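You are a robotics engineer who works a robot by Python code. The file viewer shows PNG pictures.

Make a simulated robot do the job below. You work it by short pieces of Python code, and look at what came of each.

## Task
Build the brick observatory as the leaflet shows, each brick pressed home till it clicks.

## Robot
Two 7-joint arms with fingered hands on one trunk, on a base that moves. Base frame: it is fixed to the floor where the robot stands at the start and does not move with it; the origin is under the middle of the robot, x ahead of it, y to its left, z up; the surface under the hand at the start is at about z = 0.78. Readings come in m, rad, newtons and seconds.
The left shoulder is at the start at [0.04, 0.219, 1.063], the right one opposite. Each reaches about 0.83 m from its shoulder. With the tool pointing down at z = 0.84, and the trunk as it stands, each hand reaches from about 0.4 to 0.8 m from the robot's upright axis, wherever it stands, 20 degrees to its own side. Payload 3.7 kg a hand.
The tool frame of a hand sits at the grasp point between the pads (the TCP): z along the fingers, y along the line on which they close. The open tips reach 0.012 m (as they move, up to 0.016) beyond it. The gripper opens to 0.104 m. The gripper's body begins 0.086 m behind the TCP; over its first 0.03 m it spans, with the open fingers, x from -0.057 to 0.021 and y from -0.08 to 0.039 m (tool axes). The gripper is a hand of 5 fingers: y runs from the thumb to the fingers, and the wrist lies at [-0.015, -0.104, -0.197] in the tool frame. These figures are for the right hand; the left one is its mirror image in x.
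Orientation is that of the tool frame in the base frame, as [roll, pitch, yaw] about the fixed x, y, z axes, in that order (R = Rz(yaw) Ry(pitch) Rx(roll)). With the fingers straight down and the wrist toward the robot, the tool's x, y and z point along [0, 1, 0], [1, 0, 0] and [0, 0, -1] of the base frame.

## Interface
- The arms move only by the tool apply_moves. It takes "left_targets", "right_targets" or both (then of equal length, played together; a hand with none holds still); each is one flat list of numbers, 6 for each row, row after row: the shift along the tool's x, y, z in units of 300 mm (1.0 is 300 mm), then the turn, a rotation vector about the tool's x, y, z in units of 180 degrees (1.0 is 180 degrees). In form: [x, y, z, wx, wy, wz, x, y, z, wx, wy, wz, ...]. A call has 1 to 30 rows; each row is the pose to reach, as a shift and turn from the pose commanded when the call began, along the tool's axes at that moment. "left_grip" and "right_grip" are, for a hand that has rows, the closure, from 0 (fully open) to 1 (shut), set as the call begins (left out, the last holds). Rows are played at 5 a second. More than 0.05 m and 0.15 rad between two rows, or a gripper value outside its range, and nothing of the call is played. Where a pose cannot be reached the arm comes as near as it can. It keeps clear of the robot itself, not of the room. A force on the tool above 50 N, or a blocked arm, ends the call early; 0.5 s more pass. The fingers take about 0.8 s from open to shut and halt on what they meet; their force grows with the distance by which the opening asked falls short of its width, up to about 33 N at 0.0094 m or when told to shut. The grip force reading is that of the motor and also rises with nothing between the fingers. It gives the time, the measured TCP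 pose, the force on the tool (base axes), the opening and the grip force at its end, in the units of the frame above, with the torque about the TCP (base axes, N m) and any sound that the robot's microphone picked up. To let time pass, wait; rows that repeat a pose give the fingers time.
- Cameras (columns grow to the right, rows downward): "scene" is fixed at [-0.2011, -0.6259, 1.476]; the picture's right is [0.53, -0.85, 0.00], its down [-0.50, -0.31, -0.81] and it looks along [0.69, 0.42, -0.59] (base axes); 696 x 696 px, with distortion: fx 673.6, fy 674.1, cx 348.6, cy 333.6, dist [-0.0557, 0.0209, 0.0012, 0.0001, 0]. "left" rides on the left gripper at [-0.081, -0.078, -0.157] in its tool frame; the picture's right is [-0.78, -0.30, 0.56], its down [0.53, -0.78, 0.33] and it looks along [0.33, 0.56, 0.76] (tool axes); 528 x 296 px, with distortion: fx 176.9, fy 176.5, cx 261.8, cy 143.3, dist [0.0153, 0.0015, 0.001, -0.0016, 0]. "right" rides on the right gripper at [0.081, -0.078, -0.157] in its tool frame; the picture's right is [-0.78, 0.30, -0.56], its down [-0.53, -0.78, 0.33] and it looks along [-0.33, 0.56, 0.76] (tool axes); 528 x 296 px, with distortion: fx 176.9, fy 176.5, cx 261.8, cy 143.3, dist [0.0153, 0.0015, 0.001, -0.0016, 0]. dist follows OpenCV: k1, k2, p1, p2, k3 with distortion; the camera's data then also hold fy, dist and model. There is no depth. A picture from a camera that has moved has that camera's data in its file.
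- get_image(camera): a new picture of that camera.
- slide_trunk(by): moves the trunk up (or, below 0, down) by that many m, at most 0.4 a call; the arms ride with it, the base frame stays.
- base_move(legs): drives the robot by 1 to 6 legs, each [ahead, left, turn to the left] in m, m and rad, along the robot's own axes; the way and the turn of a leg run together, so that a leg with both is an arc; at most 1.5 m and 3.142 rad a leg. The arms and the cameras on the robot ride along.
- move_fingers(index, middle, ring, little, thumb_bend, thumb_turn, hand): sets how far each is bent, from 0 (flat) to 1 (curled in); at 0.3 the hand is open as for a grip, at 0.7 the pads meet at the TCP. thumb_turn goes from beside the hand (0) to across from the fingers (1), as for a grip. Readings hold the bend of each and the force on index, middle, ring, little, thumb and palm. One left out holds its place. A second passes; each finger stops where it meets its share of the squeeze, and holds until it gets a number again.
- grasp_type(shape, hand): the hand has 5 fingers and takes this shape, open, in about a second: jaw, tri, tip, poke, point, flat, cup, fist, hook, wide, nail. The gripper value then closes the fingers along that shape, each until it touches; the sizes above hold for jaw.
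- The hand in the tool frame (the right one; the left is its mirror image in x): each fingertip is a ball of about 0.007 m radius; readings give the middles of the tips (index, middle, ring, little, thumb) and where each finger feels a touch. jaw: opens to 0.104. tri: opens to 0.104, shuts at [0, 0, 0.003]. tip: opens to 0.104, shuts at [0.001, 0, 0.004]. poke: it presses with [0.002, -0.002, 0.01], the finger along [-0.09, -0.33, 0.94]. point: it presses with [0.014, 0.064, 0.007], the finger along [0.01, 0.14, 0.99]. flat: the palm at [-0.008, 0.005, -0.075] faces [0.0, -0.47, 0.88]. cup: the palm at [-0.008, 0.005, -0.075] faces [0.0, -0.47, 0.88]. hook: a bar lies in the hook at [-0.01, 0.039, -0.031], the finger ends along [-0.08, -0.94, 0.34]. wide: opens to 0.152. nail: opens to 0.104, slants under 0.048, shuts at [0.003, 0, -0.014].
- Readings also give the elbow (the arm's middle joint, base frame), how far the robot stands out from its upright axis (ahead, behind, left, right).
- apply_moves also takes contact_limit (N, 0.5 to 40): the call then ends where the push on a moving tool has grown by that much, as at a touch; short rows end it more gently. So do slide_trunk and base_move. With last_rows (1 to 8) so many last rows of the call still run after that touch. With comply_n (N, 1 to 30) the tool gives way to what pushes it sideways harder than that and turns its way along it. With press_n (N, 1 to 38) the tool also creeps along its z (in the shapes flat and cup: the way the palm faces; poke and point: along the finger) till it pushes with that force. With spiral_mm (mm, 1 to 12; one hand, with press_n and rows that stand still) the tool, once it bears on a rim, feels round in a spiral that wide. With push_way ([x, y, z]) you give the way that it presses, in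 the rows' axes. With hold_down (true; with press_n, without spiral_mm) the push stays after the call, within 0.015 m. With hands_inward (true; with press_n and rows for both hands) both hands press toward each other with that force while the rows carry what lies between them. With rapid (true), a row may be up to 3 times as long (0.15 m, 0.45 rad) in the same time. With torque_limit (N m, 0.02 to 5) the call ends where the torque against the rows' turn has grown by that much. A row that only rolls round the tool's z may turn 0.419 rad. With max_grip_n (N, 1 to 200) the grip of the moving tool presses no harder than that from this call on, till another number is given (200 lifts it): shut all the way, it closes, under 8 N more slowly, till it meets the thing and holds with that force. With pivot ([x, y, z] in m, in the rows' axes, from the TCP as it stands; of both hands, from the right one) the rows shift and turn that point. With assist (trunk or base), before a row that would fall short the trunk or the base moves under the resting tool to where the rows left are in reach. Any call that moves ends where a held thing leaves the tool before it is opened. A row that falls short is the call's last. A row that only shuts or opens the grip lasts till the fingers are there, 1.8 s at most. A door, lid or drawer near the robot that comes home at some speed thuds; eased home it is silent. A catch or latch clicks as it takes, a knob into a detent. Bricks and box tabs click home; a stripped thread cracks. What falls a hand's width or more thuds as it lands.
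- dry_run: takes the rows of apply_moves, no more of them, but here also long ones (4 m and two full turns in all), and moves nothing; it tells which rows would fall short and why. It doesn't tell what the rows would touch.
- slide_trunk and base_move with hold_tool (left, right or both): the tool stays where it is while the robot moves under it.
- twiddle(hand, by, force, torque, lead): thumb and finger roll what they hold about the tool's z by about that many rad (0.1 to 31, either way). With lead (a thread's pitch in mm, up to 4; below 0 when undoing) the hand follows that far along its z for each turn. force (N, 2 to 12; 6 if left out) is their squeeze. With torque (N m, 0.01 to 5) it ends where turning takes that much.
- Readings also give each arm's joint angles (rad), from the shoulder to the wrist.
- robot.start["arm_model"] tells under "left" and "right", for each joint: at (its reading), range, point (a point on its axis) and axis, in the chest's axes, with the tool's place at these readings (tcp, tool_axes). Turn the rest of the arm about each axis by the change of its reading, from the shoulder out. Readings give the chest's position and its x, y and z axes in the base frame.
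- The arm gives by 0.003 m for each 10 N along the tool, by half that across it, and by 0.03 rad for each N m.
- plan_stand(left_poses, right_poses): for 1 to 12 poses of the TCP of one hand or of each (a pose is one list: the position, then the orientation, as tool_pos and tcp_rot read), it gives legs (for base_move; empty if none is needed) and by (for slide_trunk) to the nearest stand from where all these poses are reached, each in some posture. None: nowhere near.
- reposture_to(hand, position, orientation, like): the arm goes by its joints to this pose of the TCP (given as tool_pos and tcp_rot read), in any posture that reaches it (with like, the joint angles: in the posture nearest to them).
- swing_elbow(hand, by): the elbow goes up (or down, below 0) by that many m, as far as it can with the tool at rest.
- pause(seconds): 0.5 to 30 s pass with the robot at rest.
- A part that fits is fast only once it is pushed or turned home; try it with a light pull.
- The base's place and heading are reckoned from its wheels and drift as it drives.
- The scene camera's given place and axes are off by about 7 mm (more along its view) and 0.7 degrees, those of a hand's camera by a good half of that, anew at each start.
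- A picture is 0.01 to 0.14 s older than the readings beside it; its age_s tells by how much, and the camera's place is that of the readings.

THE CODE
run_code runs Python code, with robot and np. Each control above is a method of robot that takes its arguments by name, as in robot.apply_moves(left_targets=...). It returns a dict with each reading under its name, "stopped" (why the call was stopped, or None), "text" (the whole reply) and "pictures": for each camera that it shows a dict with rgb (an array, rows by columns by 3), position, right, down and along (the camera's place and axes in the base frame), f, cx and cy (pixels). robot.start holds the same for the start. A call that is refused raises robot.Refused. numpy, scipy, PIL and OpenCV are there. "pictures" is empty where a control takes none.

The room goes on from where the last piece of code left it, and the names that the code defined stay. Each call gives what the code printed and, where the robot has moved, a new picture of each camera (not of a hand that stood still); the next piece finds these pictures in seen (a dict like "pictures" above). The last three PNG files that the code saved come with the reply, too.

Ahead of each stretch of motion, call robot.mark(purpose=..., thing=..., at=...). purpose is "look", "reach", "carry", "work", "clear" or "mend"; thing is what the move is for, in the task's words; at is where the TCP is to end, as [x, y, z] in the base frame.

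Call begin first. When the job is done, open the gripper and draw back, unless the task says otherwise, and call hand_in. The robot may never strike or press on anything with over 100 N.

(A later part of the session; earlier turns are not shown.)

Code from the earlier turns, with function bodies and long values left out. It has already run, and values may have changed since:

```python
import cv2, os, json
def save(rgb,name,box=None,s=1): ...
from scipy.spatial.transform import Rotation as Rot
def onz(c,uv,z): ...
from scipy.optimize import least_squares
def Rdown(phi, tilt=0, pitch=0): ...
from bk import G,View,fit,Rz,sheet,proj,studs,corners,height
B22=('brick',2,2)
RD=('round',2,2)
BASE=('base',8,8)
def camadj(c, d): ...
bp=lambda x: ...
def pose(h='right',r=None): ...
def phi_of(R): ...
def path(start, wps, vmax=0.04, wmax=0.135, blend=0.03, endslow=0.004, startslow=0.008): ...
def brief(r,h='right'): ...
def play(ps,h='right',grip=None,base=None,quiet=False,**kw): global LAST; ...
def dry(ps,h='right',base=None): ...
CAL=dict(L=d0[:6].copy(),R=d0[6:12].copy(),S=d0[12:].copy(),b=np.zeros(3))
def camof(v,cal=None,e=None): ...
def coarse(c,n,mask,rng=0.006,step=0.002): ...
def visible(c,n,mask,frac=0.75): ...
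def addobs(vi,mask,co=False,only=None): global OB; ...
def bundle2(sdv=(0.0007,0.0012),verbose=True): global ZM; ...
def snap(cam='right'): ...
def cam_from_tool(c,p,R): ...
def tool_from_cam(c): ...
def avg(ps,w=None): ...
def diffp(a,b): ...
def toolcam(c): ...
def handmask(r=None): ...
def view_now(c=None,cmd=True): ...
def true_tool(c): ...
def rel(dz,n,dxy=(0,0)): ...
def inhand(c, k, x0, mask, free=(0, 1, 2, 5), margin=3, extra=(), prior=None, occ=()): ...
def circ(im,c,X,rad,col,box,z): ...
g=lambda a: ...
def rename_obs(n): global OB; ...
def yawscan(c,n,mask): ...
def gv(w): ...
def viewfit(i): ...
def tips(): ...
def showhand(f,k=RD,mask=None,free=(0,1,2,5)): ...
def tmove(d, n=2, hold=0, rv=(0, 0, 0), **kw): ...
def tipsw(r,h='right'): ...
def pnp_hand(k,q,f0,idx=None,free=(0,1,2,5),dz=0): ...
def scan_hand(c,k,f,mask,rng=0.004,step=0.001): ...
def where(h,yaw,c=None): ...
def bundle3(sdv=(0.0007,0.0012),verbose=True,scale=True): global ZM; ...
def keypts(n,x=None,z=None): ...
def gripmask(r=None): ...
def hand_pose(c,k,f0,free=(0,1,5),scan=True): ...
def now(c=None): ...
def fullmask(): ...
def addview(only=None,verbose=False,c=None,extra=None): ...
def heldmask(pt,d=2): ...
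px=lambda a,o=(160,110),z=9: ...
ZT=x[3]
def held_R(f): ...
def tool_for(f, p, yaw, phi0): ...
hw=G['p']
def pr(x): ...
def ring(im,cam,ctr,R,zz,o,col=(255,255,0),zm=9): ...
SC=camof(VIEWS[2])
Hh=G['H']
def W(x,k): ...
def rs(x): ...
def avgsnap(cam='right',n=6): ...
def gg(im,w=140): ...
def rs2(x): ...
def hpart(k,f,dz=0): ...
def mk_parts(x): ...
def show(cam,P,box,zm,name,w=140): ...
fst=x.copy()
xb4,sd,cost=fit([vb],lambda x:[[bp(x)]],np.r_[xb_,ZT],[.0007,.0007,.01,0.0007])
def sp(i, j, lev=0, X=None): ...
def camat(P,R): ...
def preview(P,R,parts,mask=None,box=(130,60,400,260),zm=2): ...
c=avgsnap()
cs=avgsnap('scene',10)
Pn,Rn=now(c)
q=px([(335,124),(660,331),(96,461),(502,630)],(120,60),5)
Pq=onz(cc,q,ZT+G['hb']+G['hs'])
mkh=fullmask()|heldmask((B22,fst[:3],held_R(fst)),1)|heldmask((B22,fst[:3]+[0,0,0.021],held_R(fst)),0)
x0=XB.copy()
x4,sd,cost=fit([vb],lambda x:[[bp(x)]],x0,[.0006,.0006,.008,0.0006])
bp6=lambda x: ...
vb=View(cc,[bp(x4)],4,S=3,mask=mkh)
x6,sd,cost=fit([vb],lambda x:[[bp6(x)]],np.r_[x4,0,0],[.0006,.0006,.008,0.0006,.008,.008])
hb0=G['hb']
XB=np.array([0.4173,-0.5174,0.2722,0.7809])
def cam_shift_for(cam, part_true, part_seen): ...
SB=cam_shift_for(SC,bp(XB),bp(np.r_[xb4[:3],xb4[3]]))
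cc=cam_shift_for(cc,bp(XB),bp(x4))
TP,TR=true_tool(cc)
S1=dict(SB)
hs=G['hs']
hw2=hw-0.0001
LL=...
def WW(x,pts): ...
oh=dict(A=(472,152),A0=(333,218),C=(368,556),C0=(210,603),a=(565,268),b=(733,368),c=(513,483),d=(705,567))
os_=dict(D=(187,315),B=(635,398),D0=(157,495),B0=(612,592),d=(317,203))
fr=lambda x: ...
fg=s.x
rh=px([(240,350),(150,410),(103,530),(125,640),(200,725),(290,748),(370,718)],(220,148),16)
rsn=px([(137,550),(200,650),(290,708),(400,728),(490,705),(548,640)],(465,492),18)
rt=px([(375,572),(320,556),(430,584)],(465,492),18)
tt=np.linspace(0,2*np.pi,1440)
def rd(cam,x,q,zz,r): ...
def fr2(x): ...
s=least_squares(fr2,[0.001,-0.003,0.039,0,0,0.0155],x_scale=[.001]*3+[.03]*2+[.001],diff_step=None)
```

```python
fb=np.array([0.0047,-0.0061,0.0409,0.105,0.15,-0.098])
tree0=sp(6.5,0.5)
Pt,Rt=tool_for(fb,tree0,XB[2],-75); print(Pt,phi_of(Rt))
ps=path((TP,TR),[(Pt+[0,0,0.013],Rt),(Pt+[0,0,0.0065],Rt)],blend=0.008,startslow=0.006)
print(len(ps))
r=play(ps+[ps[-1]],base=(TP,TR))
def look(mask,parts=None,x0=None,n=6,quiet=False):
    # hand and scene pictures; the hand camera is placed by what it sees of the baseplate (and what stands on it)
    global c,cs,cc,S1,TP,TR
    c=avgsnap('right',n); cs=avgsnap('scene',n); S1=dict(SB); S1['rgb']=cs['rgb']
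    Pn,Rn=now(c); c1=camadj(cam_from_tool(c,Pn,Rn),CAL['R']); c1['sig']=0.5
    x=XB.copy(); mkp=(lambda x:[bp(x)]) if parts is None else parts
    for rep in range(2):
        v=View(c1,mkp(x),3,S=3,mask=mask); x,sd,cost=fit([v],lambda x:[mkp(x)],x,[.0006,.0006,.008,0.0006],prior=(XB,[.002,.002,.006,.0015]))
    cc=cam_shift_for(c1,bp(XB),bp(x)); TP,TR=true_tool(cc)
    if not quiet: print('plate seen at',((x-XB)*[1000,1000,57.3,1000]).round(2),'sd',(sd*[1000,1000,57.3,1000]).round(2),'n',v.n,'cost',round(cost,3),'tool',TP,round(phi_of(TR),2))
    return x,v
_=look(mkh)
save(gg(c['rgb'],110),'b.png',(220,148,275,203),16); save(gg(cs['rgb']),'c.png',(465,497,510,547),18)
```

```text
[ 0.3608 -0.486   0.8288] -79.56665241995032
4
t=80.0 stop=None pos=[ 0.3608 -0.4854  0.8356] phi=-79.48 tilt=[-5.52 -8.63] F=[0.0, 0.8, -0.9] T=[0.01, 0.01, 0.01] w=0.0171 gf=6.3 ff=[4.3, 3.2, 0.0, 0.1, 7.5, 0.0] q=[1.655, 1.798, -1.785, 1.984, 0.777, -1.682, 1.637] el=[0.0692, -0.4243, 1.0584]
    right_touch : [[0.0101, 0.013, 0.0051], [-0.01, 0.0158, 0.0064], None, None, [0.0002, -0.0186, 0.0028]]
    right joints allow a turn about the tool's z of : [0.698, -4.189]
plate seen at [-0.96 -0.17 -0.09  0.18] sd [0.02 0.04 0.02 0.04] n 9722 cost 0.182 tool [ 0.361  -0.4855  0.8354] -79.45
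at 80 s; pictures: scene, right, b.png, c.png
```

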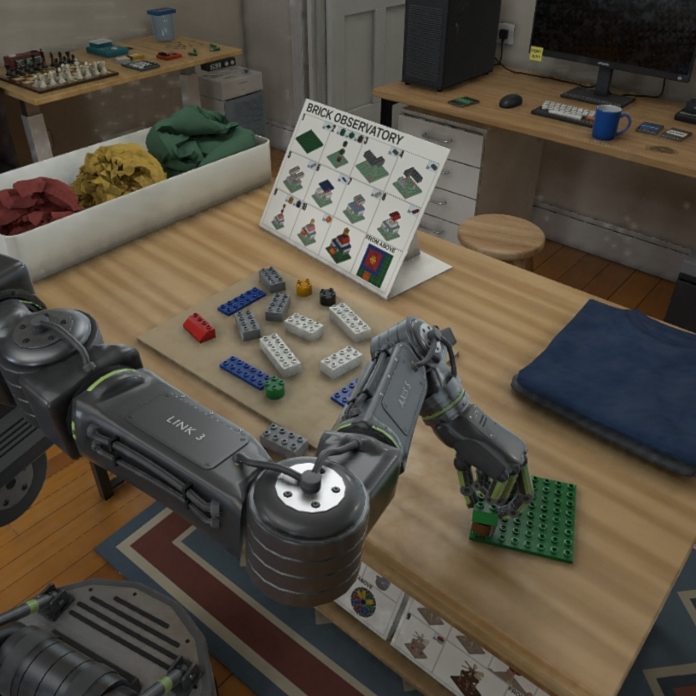

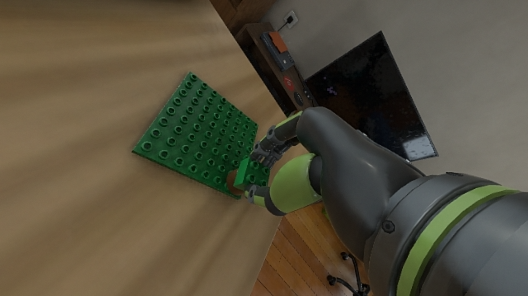

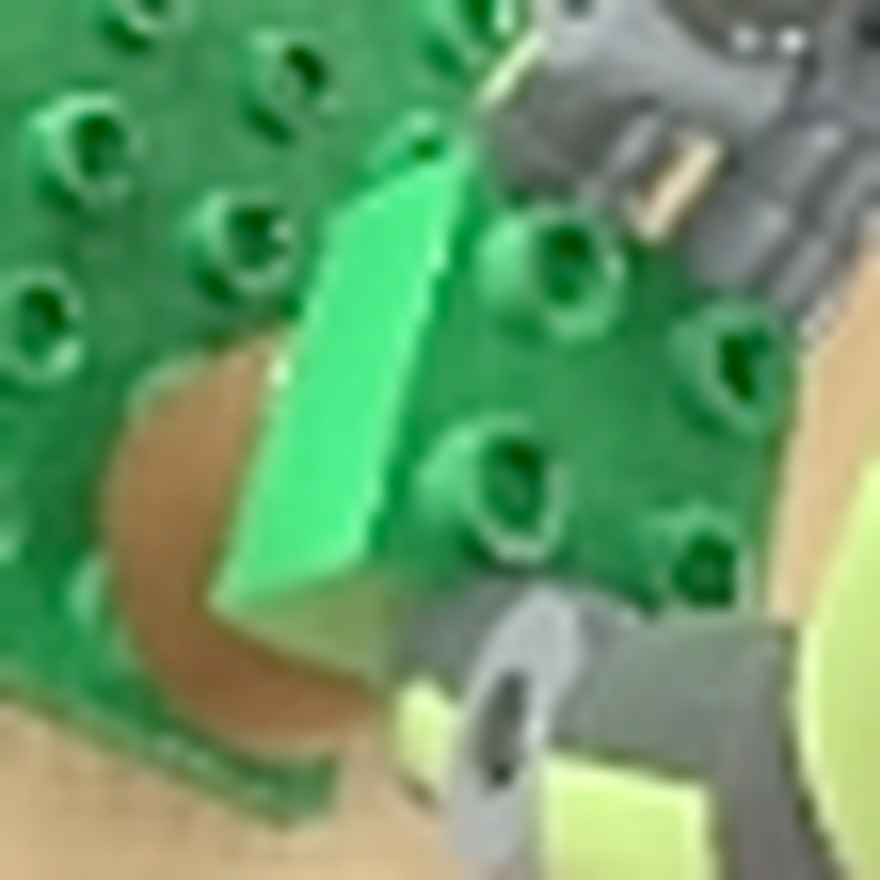

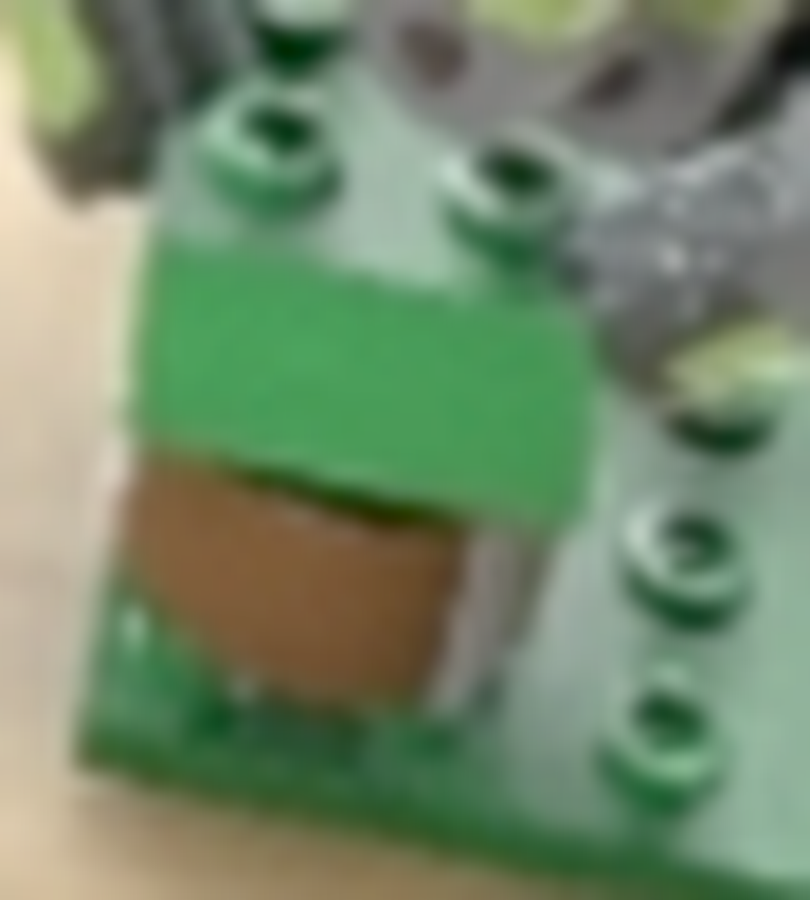

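```python
rh=px([(285,325),(240,350),(150,410),(103,530),(125,640),(200,722),(290,745),(370,718)],(220,148),16); rsn=px([(122,560),(190,650),(270,697),(360,710),(450,697),(525,635)],(465,497),18)
def rdw(cam,x,q): return np.linalg.norm(proj(cam,np.c_[x[0]+x[3]*np.cos(tt),x[1]+x[3]*np.sin(tt),x[2]+0*tt])[None]-q[:,None],axis=2).min(1)
s=least_squares(lambda x:np.r_[rdw(cc,x,rh),rdw(S1,x,rsn)],np.r_[tree0+[0,0,0.0065],0.0153],x_scale=0.001); print((s.x[:3]-tree0)*1000,s.x[3],s.fun.round(1))
print('by in-hand pose',(TP+TR@fb[:3]-tree0)*1000)
oh=dict(A=(472,152),A0=(333,218),C=(368,556),C0=(210,603),a=(565,268),b=(735,366),c=(515,483),d=(705,567)); os_=dict(D=(153,238),B=(598,322),D0=(132,438),B0=(578,530),d=(280,130),b=(517,177))
fr=lambda x:np.r_[(proj(cc,WW(x,[LL[k] for k in oh]))-px(list(oh.values()),(220,148),16)).ravel(),(proj(S1,WW(x,[LL[k] for k in os_]))-px(list(os_.values()),(465,497),18)).ravel()]
s2=least_squares(fr,[0,-0.003,0.019,0,0,0],x_scale=[.001]*3+[.03]*3); print(s2.x.round(4),s2.fun.round(1))
Rw=TR@Rot.from_rotvec(s2.x[3:]).as_matrix(); print('green bottom',(TP+TR@s2.x[:3]-tree0)*1000,'axis',Rw[:,2].round(3),'yaw err',(phi_of(Rw)-np.degrees(XB[2])+45)%90-45)
```

```text
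[0.1129 0.4752 7.0582] 0.015639478154167573 [1.3 0.4 0.6 0.2 0.4 0.1 0.5 0.2 0.2 0.3 0.4 0.1 0.1 0.7]
by in-hand pose [0.1283 0.7331 6.6298]
[ 0.0016 -0.0039  0.0203  0.0447  0.0467 -0.0977] [-0.1 -1.2 -0.4 -0.5 -0.9  0.4 -0.3  0.8  0.4 -0.2  1.  -0.4  0.2 -0.1  0.2  0.4 -0.7 -0.3  0.9  0.3 -0.9  0.2  0.3  0.4 -0.1  0.  -0.1  0. ]
green bottom [ 0.1746  0.5373 27.5776] axis [-0.095 -0.069 -0.993] yaw err 0.1832300866369252
at 80 s; pictures: none, as the robot has not moved
```

```python
robot.mark(purpose='work',thing='set the brown round brick onto the baseplate studs',at=Pt.tolist())
d=TR.T@np.array([-0.0001,-0.0005,-0.0070])
r=tmove(d,n=2,hold=1)
_=look(mkh)
save(gg(c['rgb'],110),'b.png',(220,148,275,203),16); save(gg(cs['rgb']),'c.png',(465,497,510,547),18)
```

```text
t=80.7 stop=None pos=[ 0.3621 -0.4838  0.8302] phi=-79.41 tilt=[-5.63 -8.57] F=[1.1, 0.2, 5.2] T=[-0.02, 0.04, -0.01] w=0.0171 gf=6.0 ff=[4.6, 3.5, 0.1, 0.0, 8.2, 0.0] q=[1.646, 1.794, -1.794, 1.979, 0.771, -1.665, 1.649] el=[0.0695, -0.4256, 1.0555]
    right_touch : [[0.0094, 0.0129, 0.0049], [-0.0089, 0.0151, 0.0056], None, None, [0.0006, -0.0168, 0.0029]]
    right joints allow a turn about the tool's z of : [0.698, -4.189]
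plate seen at [ 0.16  1.38 -0.39 -0.74] sd [0.02 0.04 0.02 0.04] n 9692 cost 0.171 tool [ 0.3612 -0.4864  0.8316] -79.06
at 81 s; pictures: scene, right, b.png, c.png
```

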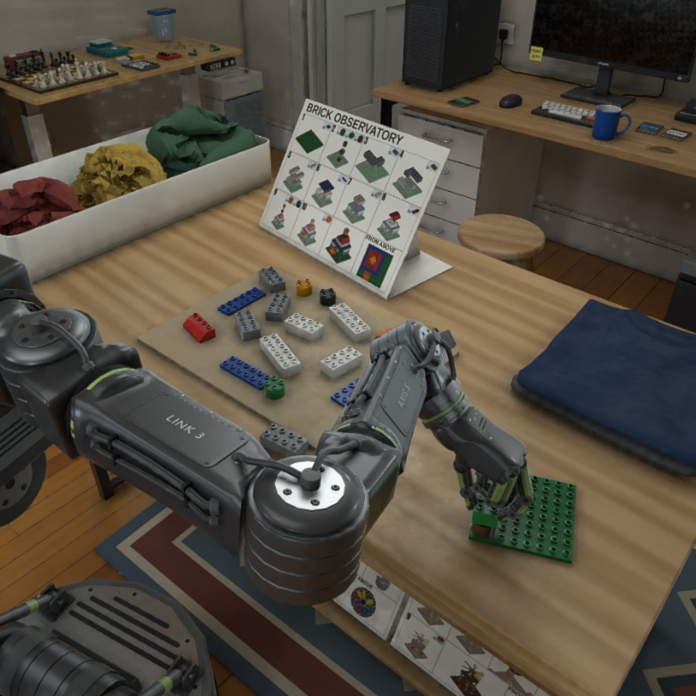

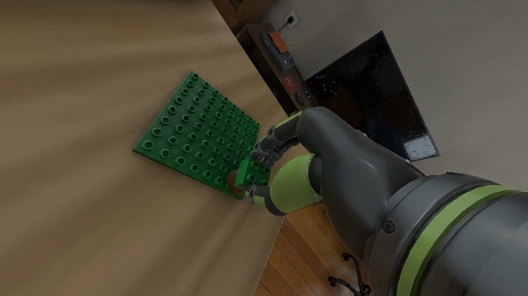

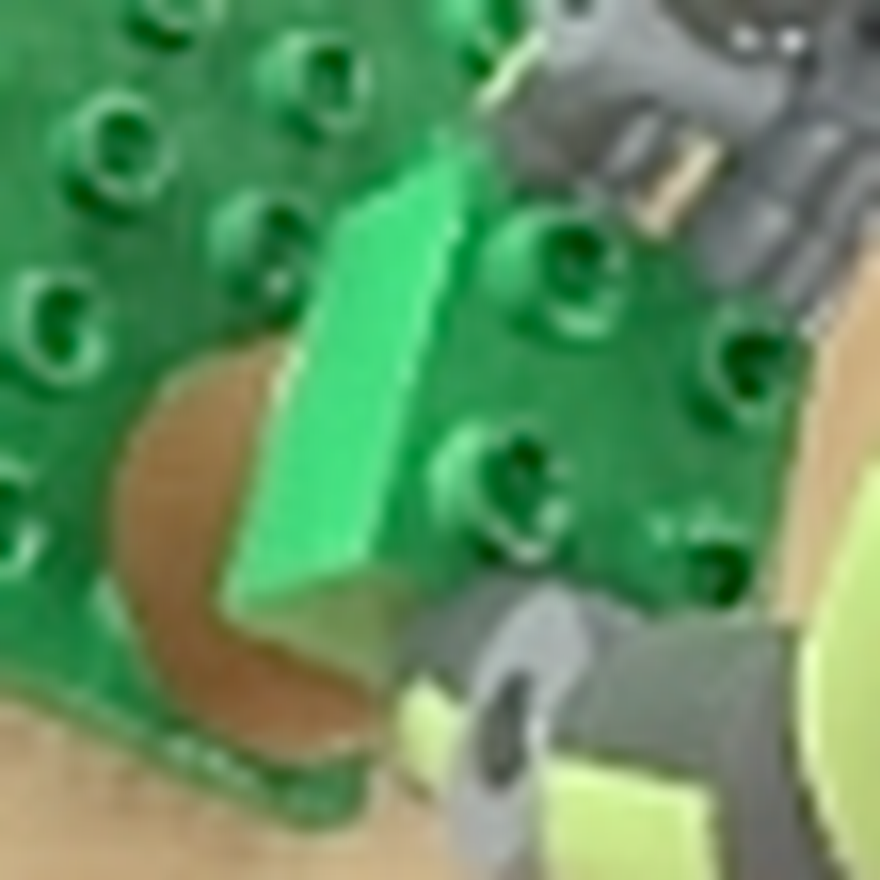

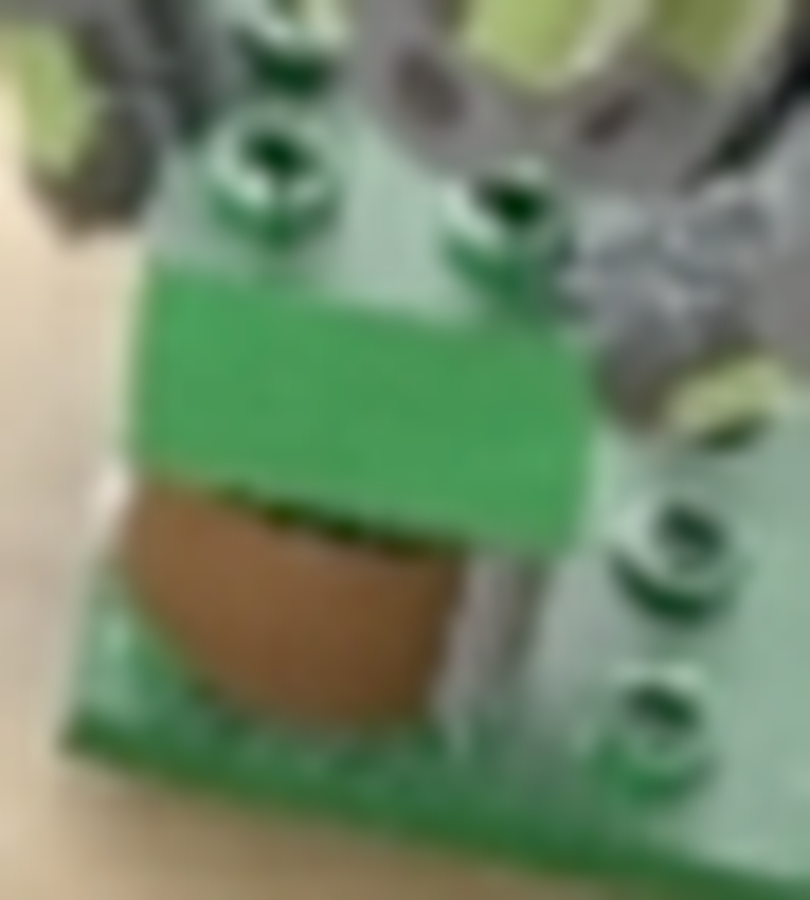

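```python
def scene_mask_hand():
    # rough outline of the hand in the scene picture
    m=np.zeros((696,696),np.uint8); pts=np.array([[x_,y_,z_] for x_ in(-0.05,0.025) for y_,z_ in((-0.045,0.012),(0.045,0.012),(0.072,-0.03),(0.06,-0.11),(-0.07,-0.06),(-0.14,-0.2),(-0.06,-0.22))])
    cv2.fillConvexPoly(m,cv2.convexHull(np.round(proj(SB,pts@TR.T+TP)).astype(np.int32)),1); return m
def scene_plate(extra=(),mask=None):
    m=scene_mask_hand() if mask is None else mask
    v=View(S1,[bp(XB)],3,S=3,mask=m,occ=extra); x,sd,cost=fit([v],lambda x:[[bp(np.r_[x,XB[3]])]],XB[:3],[.0006,.0006,.008]); print('scene: plate moved by',((x-XB[:3])*[1000,1000,57.3]).round(2),round(cost,3),v.n); return np.r_[x,XB[3]]
Xn=scene_plate([(B22,tree0,Rz(XB[2]),'t'),(B22,tree0+[0,0,0.02],Rz(XB[2]),'t')])
cc=cam_shift_for(cc,bp(Xn),bp(XB)); XB=Xn; TP,TR=true_tool(cc); tree0=sp(6.5,0.5)
rh=px([(280,335),(240,350),(155,410),(110,530),(130,640),(205,725),(295,750),(370,728)],(220,148),16); rsn=px([(118,580),(185,670),(270,720),(360,735),(445,718),(528,650)],(465,497),18)
s=least_squares(lambda x:np.r_[rdw(cc,x,rh),rdw(S1,x,rsn)],np.r_[tree0+[0,0,0.0035],0.0153],x_scale=0.001); print((s.x[:3]-tree0)*1000,s.x[3],s.fun.round(1))
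print('by in-hand pose',(TP+TR@fb[:3]-tree0)*1000, TP)
```

```text
scene: plate moved by [ 0.03  0.5  -0.31] 0.135 3341
[ 0.2442 -0.1446  4.0091] 0.015582579378808796 [0.8 0.1 0.4 0.1 0.3 0.1 0.3 0.1 0.1 0.1 0.3 0.2 0.1 0.5]
by in-hand pose [ 0.4717 -0.2126  2.8877] [ 0.3614 -0.4856  0.8316]
at 81 s; pictures: none, as the robot has not moved
```

```python
Rp=Rdown(np.degrees(XB[2])-90); Pp=tree0+[0,0,0.0655]-0.0012*Rp[:,1]
Pc=TP+[0,0,-0.0015]
robot.mark(purpose='work',thing='press the brown round and green square bricks home from above',at=(Pp-[0,0,0.012]).tolist())
ps=[(Pc+[0,0,0.001],TR),(Pc+[0,0,0.002],TR)]+path((Pc+[0,0,0.002],TR),[(Pp,Rp)],startslow=0.006,endslow=0.006)
r=play(ps,base=(Pc,TR),grip=gv(0.040),max_grip_n=10)
r=play([(Pp,Rp)]*2,base=(Pp,Rp),grip=gv(0.006))
print(r['right_fingertips'])
_=look(mkh)
save(gg(c['rgb'],110),'b.png',(210,140,285,215),12); save(gg(cs['rgb']),'c.png',(455,477,525,547),13)
```

```text
t=82.4 stop=None pos=[ 0.3592 -0.4812  0.8506] phi=-74.76 tilt=[ 0.03 -0.23] F=[0.7, 0.4, -0.6] T=[-0.01, 0.0, -0.01] w=0.0402 gf=0.1 ff=[0.1, 0.0, 0.0, 0.1, 0.0, 0.0] q=[1.733, 1.937, -1.737, 2.023, 0.867, -1.539, 1.499] el=[0.0258, -0.4184, 1.0464]
    right joints allow a turn about the tool's z of : [0.873, -4.014]
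t=83.7 stop=None pos=[ 0.3593 -0.4813  0.8503] phi=-74.76 tilt=[-0.09 -0.29] F=[0.6, -0.2, -0.1] T=[0.0, 0.01, 0.03] w=0.0052 gf=0.1 ff=[0.1, 0.1, 0.1, 0.0, 0.0, 0.0] q=[1.733, 1.937, -1.737, 2.023, 0.866, -1.541, 1.501] el=[0.0258, -0.4184, 1.0464]
    left_mean force : [0.02, 0.01, 0.14]
    right_mean force : [0.16, 0.08, -0.25]
    right joints allow a turn about the tool's z of : [0.873, -4.014]
[[0.0099, 0.0106, 0.0046], [-0.009, 0.0101, 0.0029], [-0.025, -0.0062, -0.0549], [-0.0359, -0.008, -0.0611], [-0.0005, -0.0111, 0.0032]]
plate seen at [ 0.6   0.25 -0.12 -0.12] sd [0.02 0.04 0.02 0.05] n 7981 cost 0.17 tool [ 0.3588 -0.4827  0.8509] -74.74
at 84 s; pictures: scene, right, b.png, c.png
```

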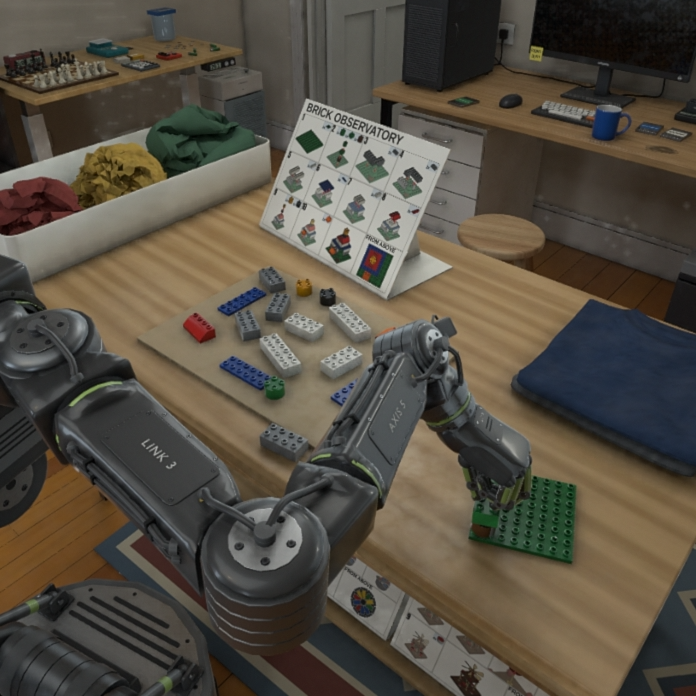

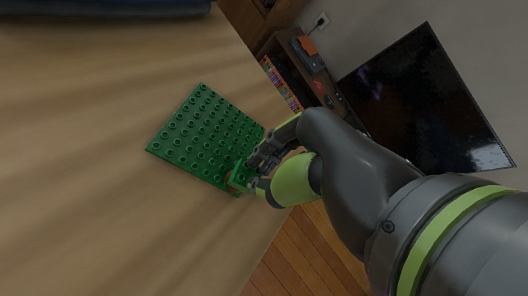

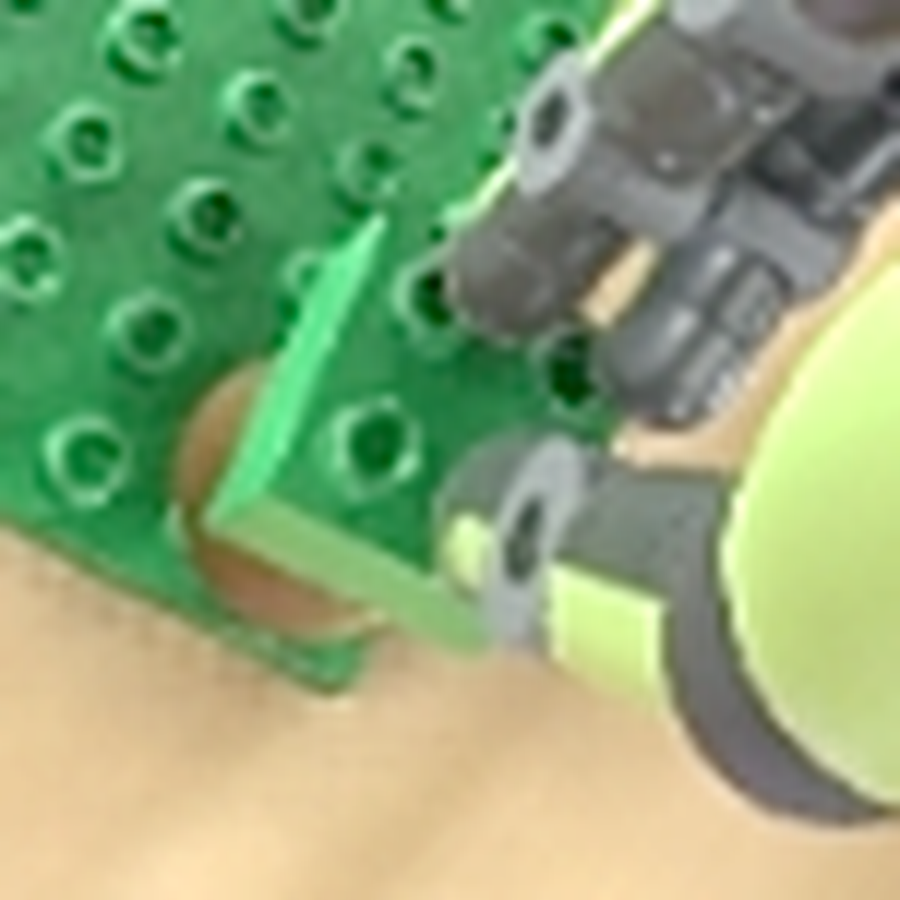

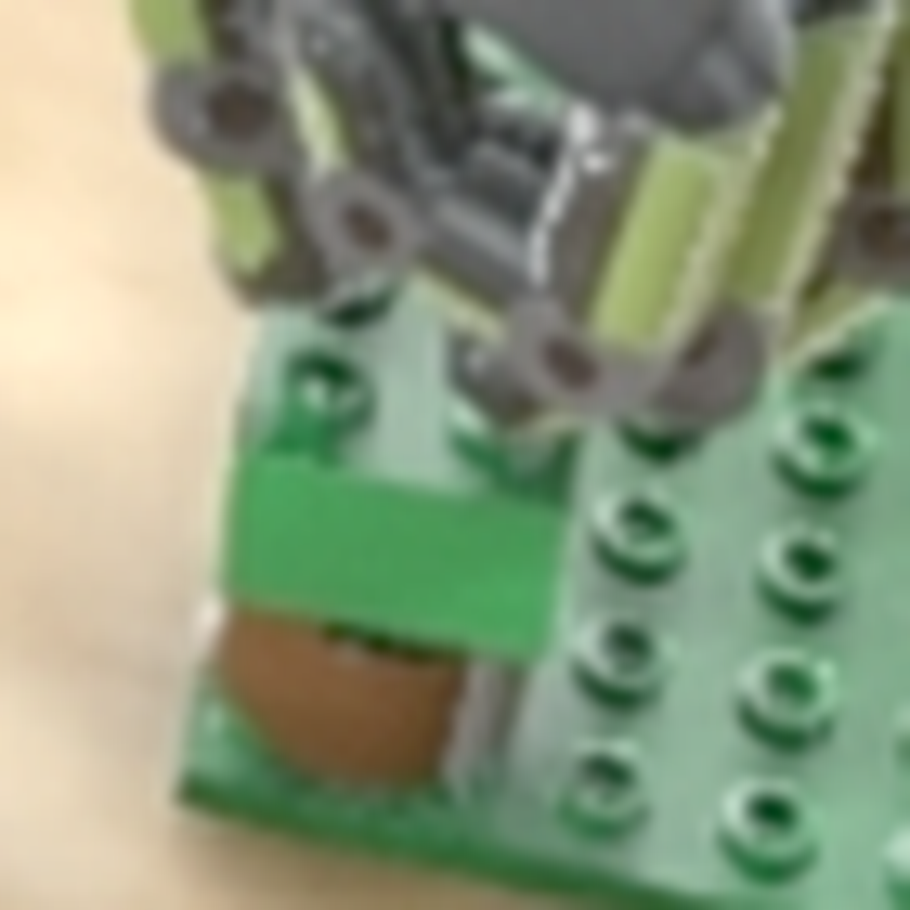

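```python
r=tmove([0,-0.0005,0.004],n=1,hold=5,press_n=20)
print(r['right_fingertips'])
_=look(mkh)
save(gg(c['rgb'],110),'b.png',(210,140,285,215),12); save(gg(cs['rgb']),'c.png',(455,477,525,547),13)
```

```text
t=85.3 stop=None pos=[ 0.3593 -0.4816  0.8407] phi=-75.34 tilt=[-1.12  0.34] F=[-2.6, -4.6, 20.5] T=[-0.23, 0.01, -0.07] w=0.0057 gf=0.0 ff=[14.9, 5.5, 0.0, 0.1, 0.1, 0.0] q=[1.712, 1.934, -1.77, 2.019, 0.831, -1.497, 1.543] el=[0.0264, -0.4181, 1.0505]
    left_mean force : [-0.09, 0.06, -0.12]
    right_mean force : [-0.71, -2.56, 15.18]
    right_touch : [[0.0057, 0.0114, 0.0121], [-0.0102, 0.0062, 0.0111], None, None, None]
    right joints allow a turn about the tool's z of : [1.222, -4.014]
    heard : click
[[0.0087, 0.0102, 0.0037], [-0.009, 0.0082, 0.0022], [-0.025, -0.0062, -0.0549], [-0.0359, -0.008, -0.0611], [-0.0007, -0.0118, 0.0025]]
plate seen at [-0.14  1.57 -0.26  0.04] sd [0.02 0.03 0.02 0.05] n 8175 cost 0.164 tool [ 0.3589 -0.4842  0.8412] -75.01
at 85 s; pictures: scene, right, b.png, c.png
```

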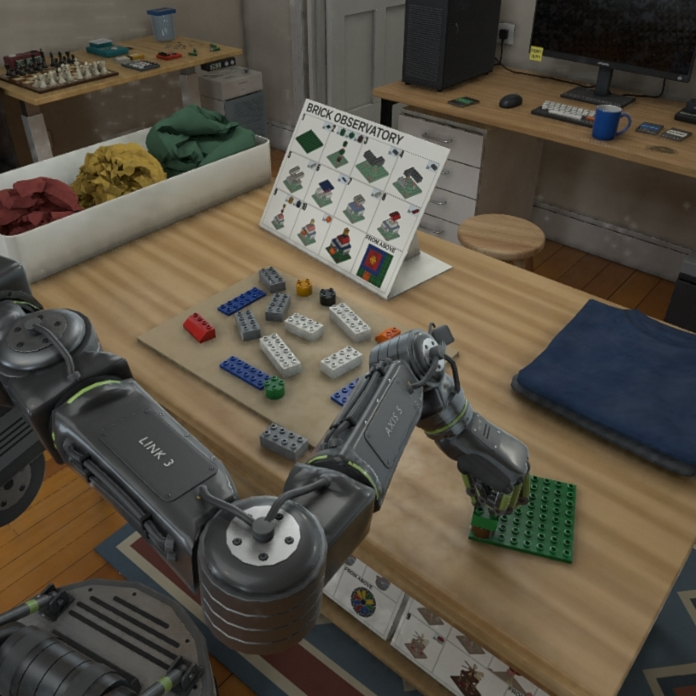

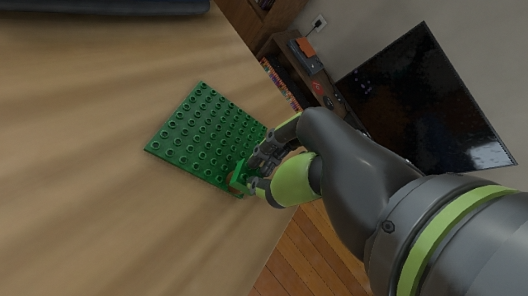

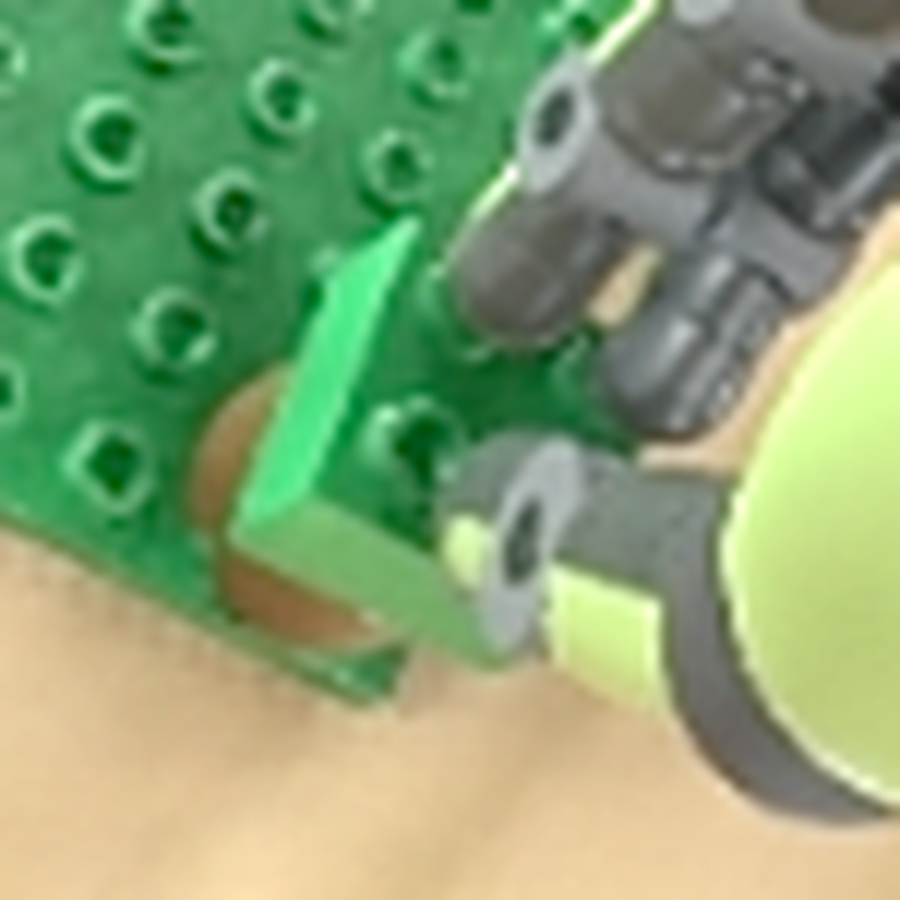

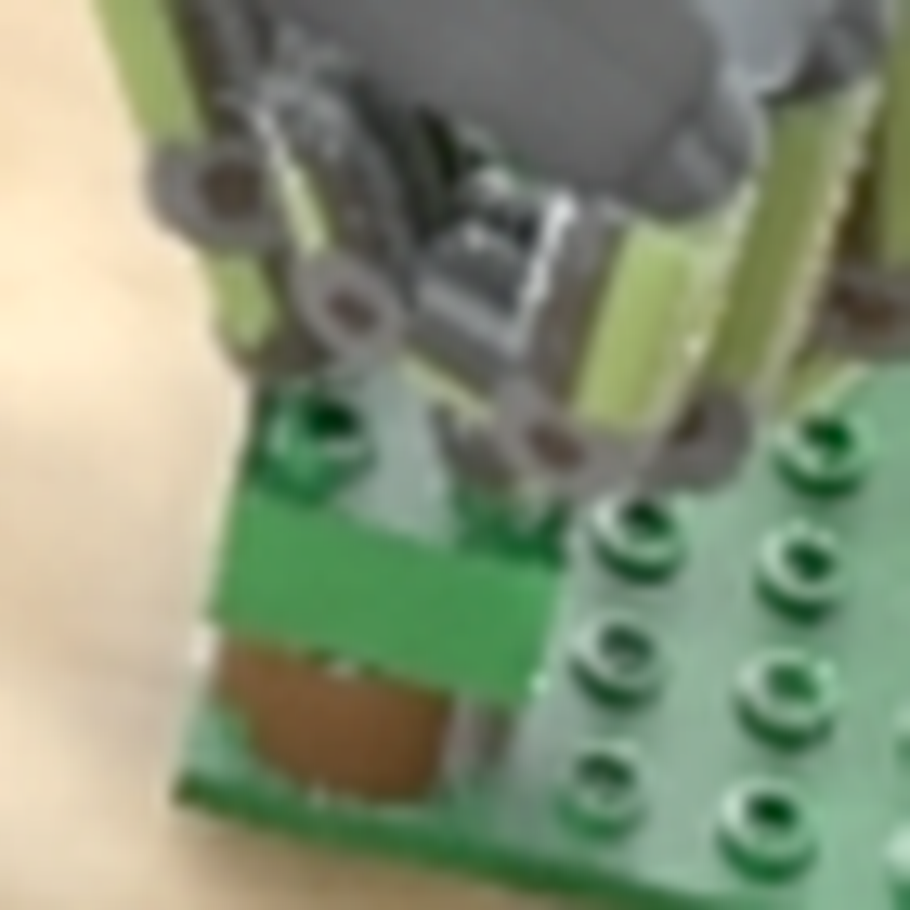

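```python
c=avgsnap('right',12); cs=avgsnap('scene',16); cc['rgb']=c['rgb']; S1['rgb']=cs['rgb']
Xn=scene_plate([(B22,tree0,Rz(XB[2]),'t'),(B22,tree0+[0,0,0.02],Rz(XB[2]),'t')])
cc=cam_shift_for(cc,bp(Xn),bp(XB)); XB=Xn; TP,TR=true_tool(cc); tree0=sp(6.5,0.5)
P=[(RD,tree0,Rz(XB[2]),'b'),(B22,tree0+[0,0,Hh],Rz(XB[2]),'g')]
show(cc,P,(218,150,268,205),16,'a.png',110); show(S1,P,(462,500,507,548),18,'c.png')
```

```text
scene: plate moved by [-0.   -0.    0.02] 0.136 3170
at 85 s; pictures: a.png, c.png
```

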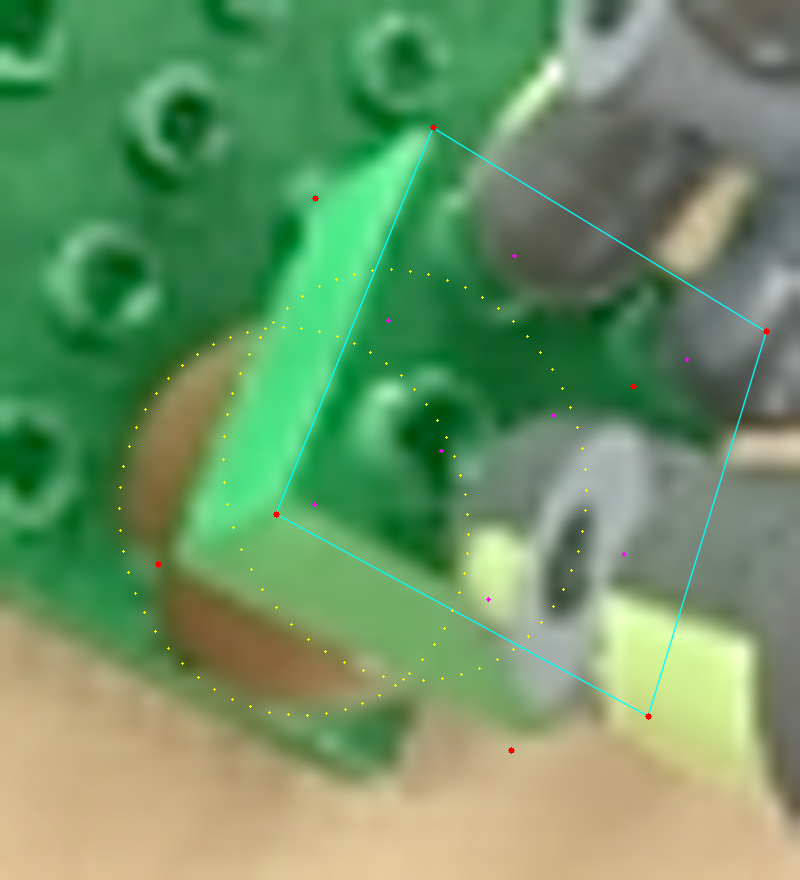

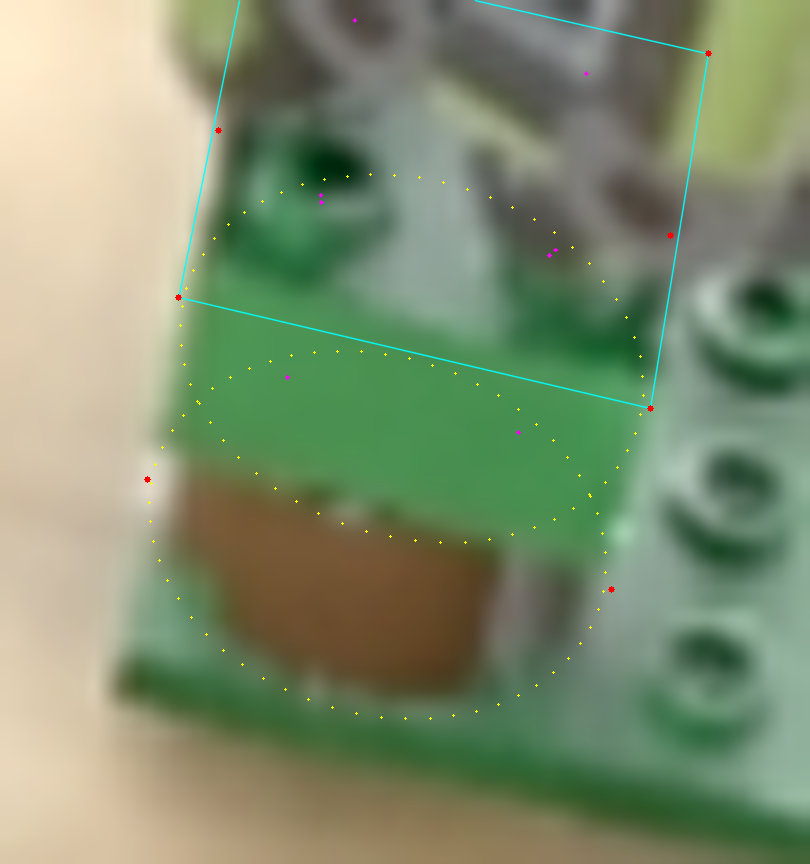

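```python
oh=dict(A=(430,122),A0=(322,200),C=(288,492),C0=(177,550),c=(432,428),D0=(528,738)); os_=dict(D=(192,272),B=(660,378),D0=(163,455),B0=(608,570),d=(330,168))
fr=lambda x:np.r_[(proj(cc,WW(x,[LL[k] for k in oh]))-px(list(oh.values()),(218,150),16)).ravel(),(proj(S1,WW(x,[LL[k] for k in os_]))-px(list(os_.values()),(462,500),18)).ravel()]
s2=least_squares(fr,[0,0,0.033,0,0,0],x_scale=[.001]*3+[.03]*3); print(s2.x.round(4),s2.fun.round(1))
Rw=TR@Rot.from_rotvec(s2.x[3:]).as_matrix(); Rb=Rdown(np.degrees(XB[2])-90)
print('green bottom (tool-like axes)',Rb.T@(TP+TR@s2.x[:3]-tree0-[0,0,Hh])*1000,'rot',Rot.from_matrix(Rb.T@Rw).as_rotvec().round(3))
```

```text
[ 0.0001 -0.0008  0.0335  0.0349 -0.0518  0.0016] [ 0.2 -0.4  0.1 -0.3 -0.6  0.2 -0.5  0.4  0.6  0.2  0.   0.3  0.1 -0.4  0.1  0.2 -0.4  0.1  0.5  0.2  0.3 -0. ]
green bottom (tool-like axes) [-0.152   0.3264 -1.4835] rot [ 0.014 -0.046  0.007]
at 85 s; pictures: none, as the robot has not moved
```

```python
Rp=Rdown(np.degrees(XB[2])-90,tilt=4); Pp=tree0+[0,0,2*Hh+hs+0.0145]-0.0085*Rb[:,1]-0.0005*Rb[:,0]
# leave the press: the commanded pose lies about 6 mm under the tool
r=tmove([0,0,-0.010],n=1)
_=look(mkh,n=2)
r=play([(Pp+[0,0,0.001],Rp),(Pp,Rp)],base=(TP,TR))
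r=tmove([0,0,0.003],n=1,hold=6,press_n=28)
print(r['right_fingertips'])
_=look(mkh,n=10)
P=[(RD,tree0,Rz(XB[2]),'b'),(B22,tree0+[0,0,Hh],Rz(XB[2]),'g')]
show(cc,P,(218,140,273,200),15,'a.png',110); show(S1,P,(462,500,507,548),18,'c.png')
```

```text
t=86.0 stop=None pos=[ 0.3587 -0.4798  0.8415] phi=-74.82 tilt=[-0.26 -0.29] F=[-0.7, 1.2, 4.2] T=[-0.02, 0.02, 0.04] w=0.0059 gf=0.1 ff=[0.0, 4.6, 0.0, 0.1, 0.0, 0.1] q=[1.71, 1.934, -1.754, 2.021, 0.852, -1.513, 1.525] el=[0.0284, -0.42, 1.0448]
    right_touch : [None, [-0.012, 0.009, 0.012], None, None, None]
    right joints allow a turn about the tool's z of : [1.047, -4.014]
plate seen at [-0.28  1.09 -0.15 -0.11] sd [0.02 0.03 0.02 0.05] n 8076 cost 0.163 tool [ 0.3588 -0.4827  0.8423] -74.69
t=86.8 stop=None pos=[ 0.3567 -0.4739  0.8413] phi=-74.92 tilt=[0.15 3.84] F=[0.1, 0.7, 2.7] T=[-0.08, 0.01, 0.0] w=0.0068 gf=0.0 ff=[0.1, 2.3, 0.0, 0.0, 0.0, 0.0] q=[1.721, 1.986, -1.758, 2.065, 0.853, -1.461, 1.557] el=[0.0125, -0.4136, 1.043]
    right_touch : [None, [-0.0093, 0.0137, 0.0116], None, None, None]
    right joints allow a turn about the tool's z of : [1.222, -4.014]
t=88.7 stop=None pos=[ 0.3573 -0.4765  0.8372] phi=-75.13 tilt=[-1.23  3.9 ] F=[-6.5, -1.3, 28.5] T=[-0.39, 0.2, -0.02] w=0.006 gf=0.1 ff=[5.2, 29.1, 0.1, 0.0, 0.0, 0.1] q=[1.705, 1.974, -1.782, 2.058, 0.82, -1.435, 1.588] el=[0.0163, -0.4172, 1.0456]
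    left_mean force : [0.09, 0.03, 0.14]
    right_mean force : [-4.61, -2.57, 24.11]
    right_touch : [[0.0069, 0.0117, 0.0095], [-0.0101, 0.0093, 0.0083], None, None, None]
    right joints allow a turn about the tool's z of : [1.745, -4.014]
    heard : click
[[0.0079, 0.0089, 0.0027], [-0.0092, 0.0086, 0.0017], [-0.025, -0.0062, -0.0549], [-0.0359, -0.008, -0.0611], [-0.0007, -0.0118, 0.0025]]
plate seen at [ 0.24  0.34 -0.19 -0.47] sd [0.02 0.04 0.02 0.05] n 7464 cost 0.16 tool [ 0.3568 -0.477   0.8373] -74.93
at 89 s; pictures: scene, right, a.png, c.png
```

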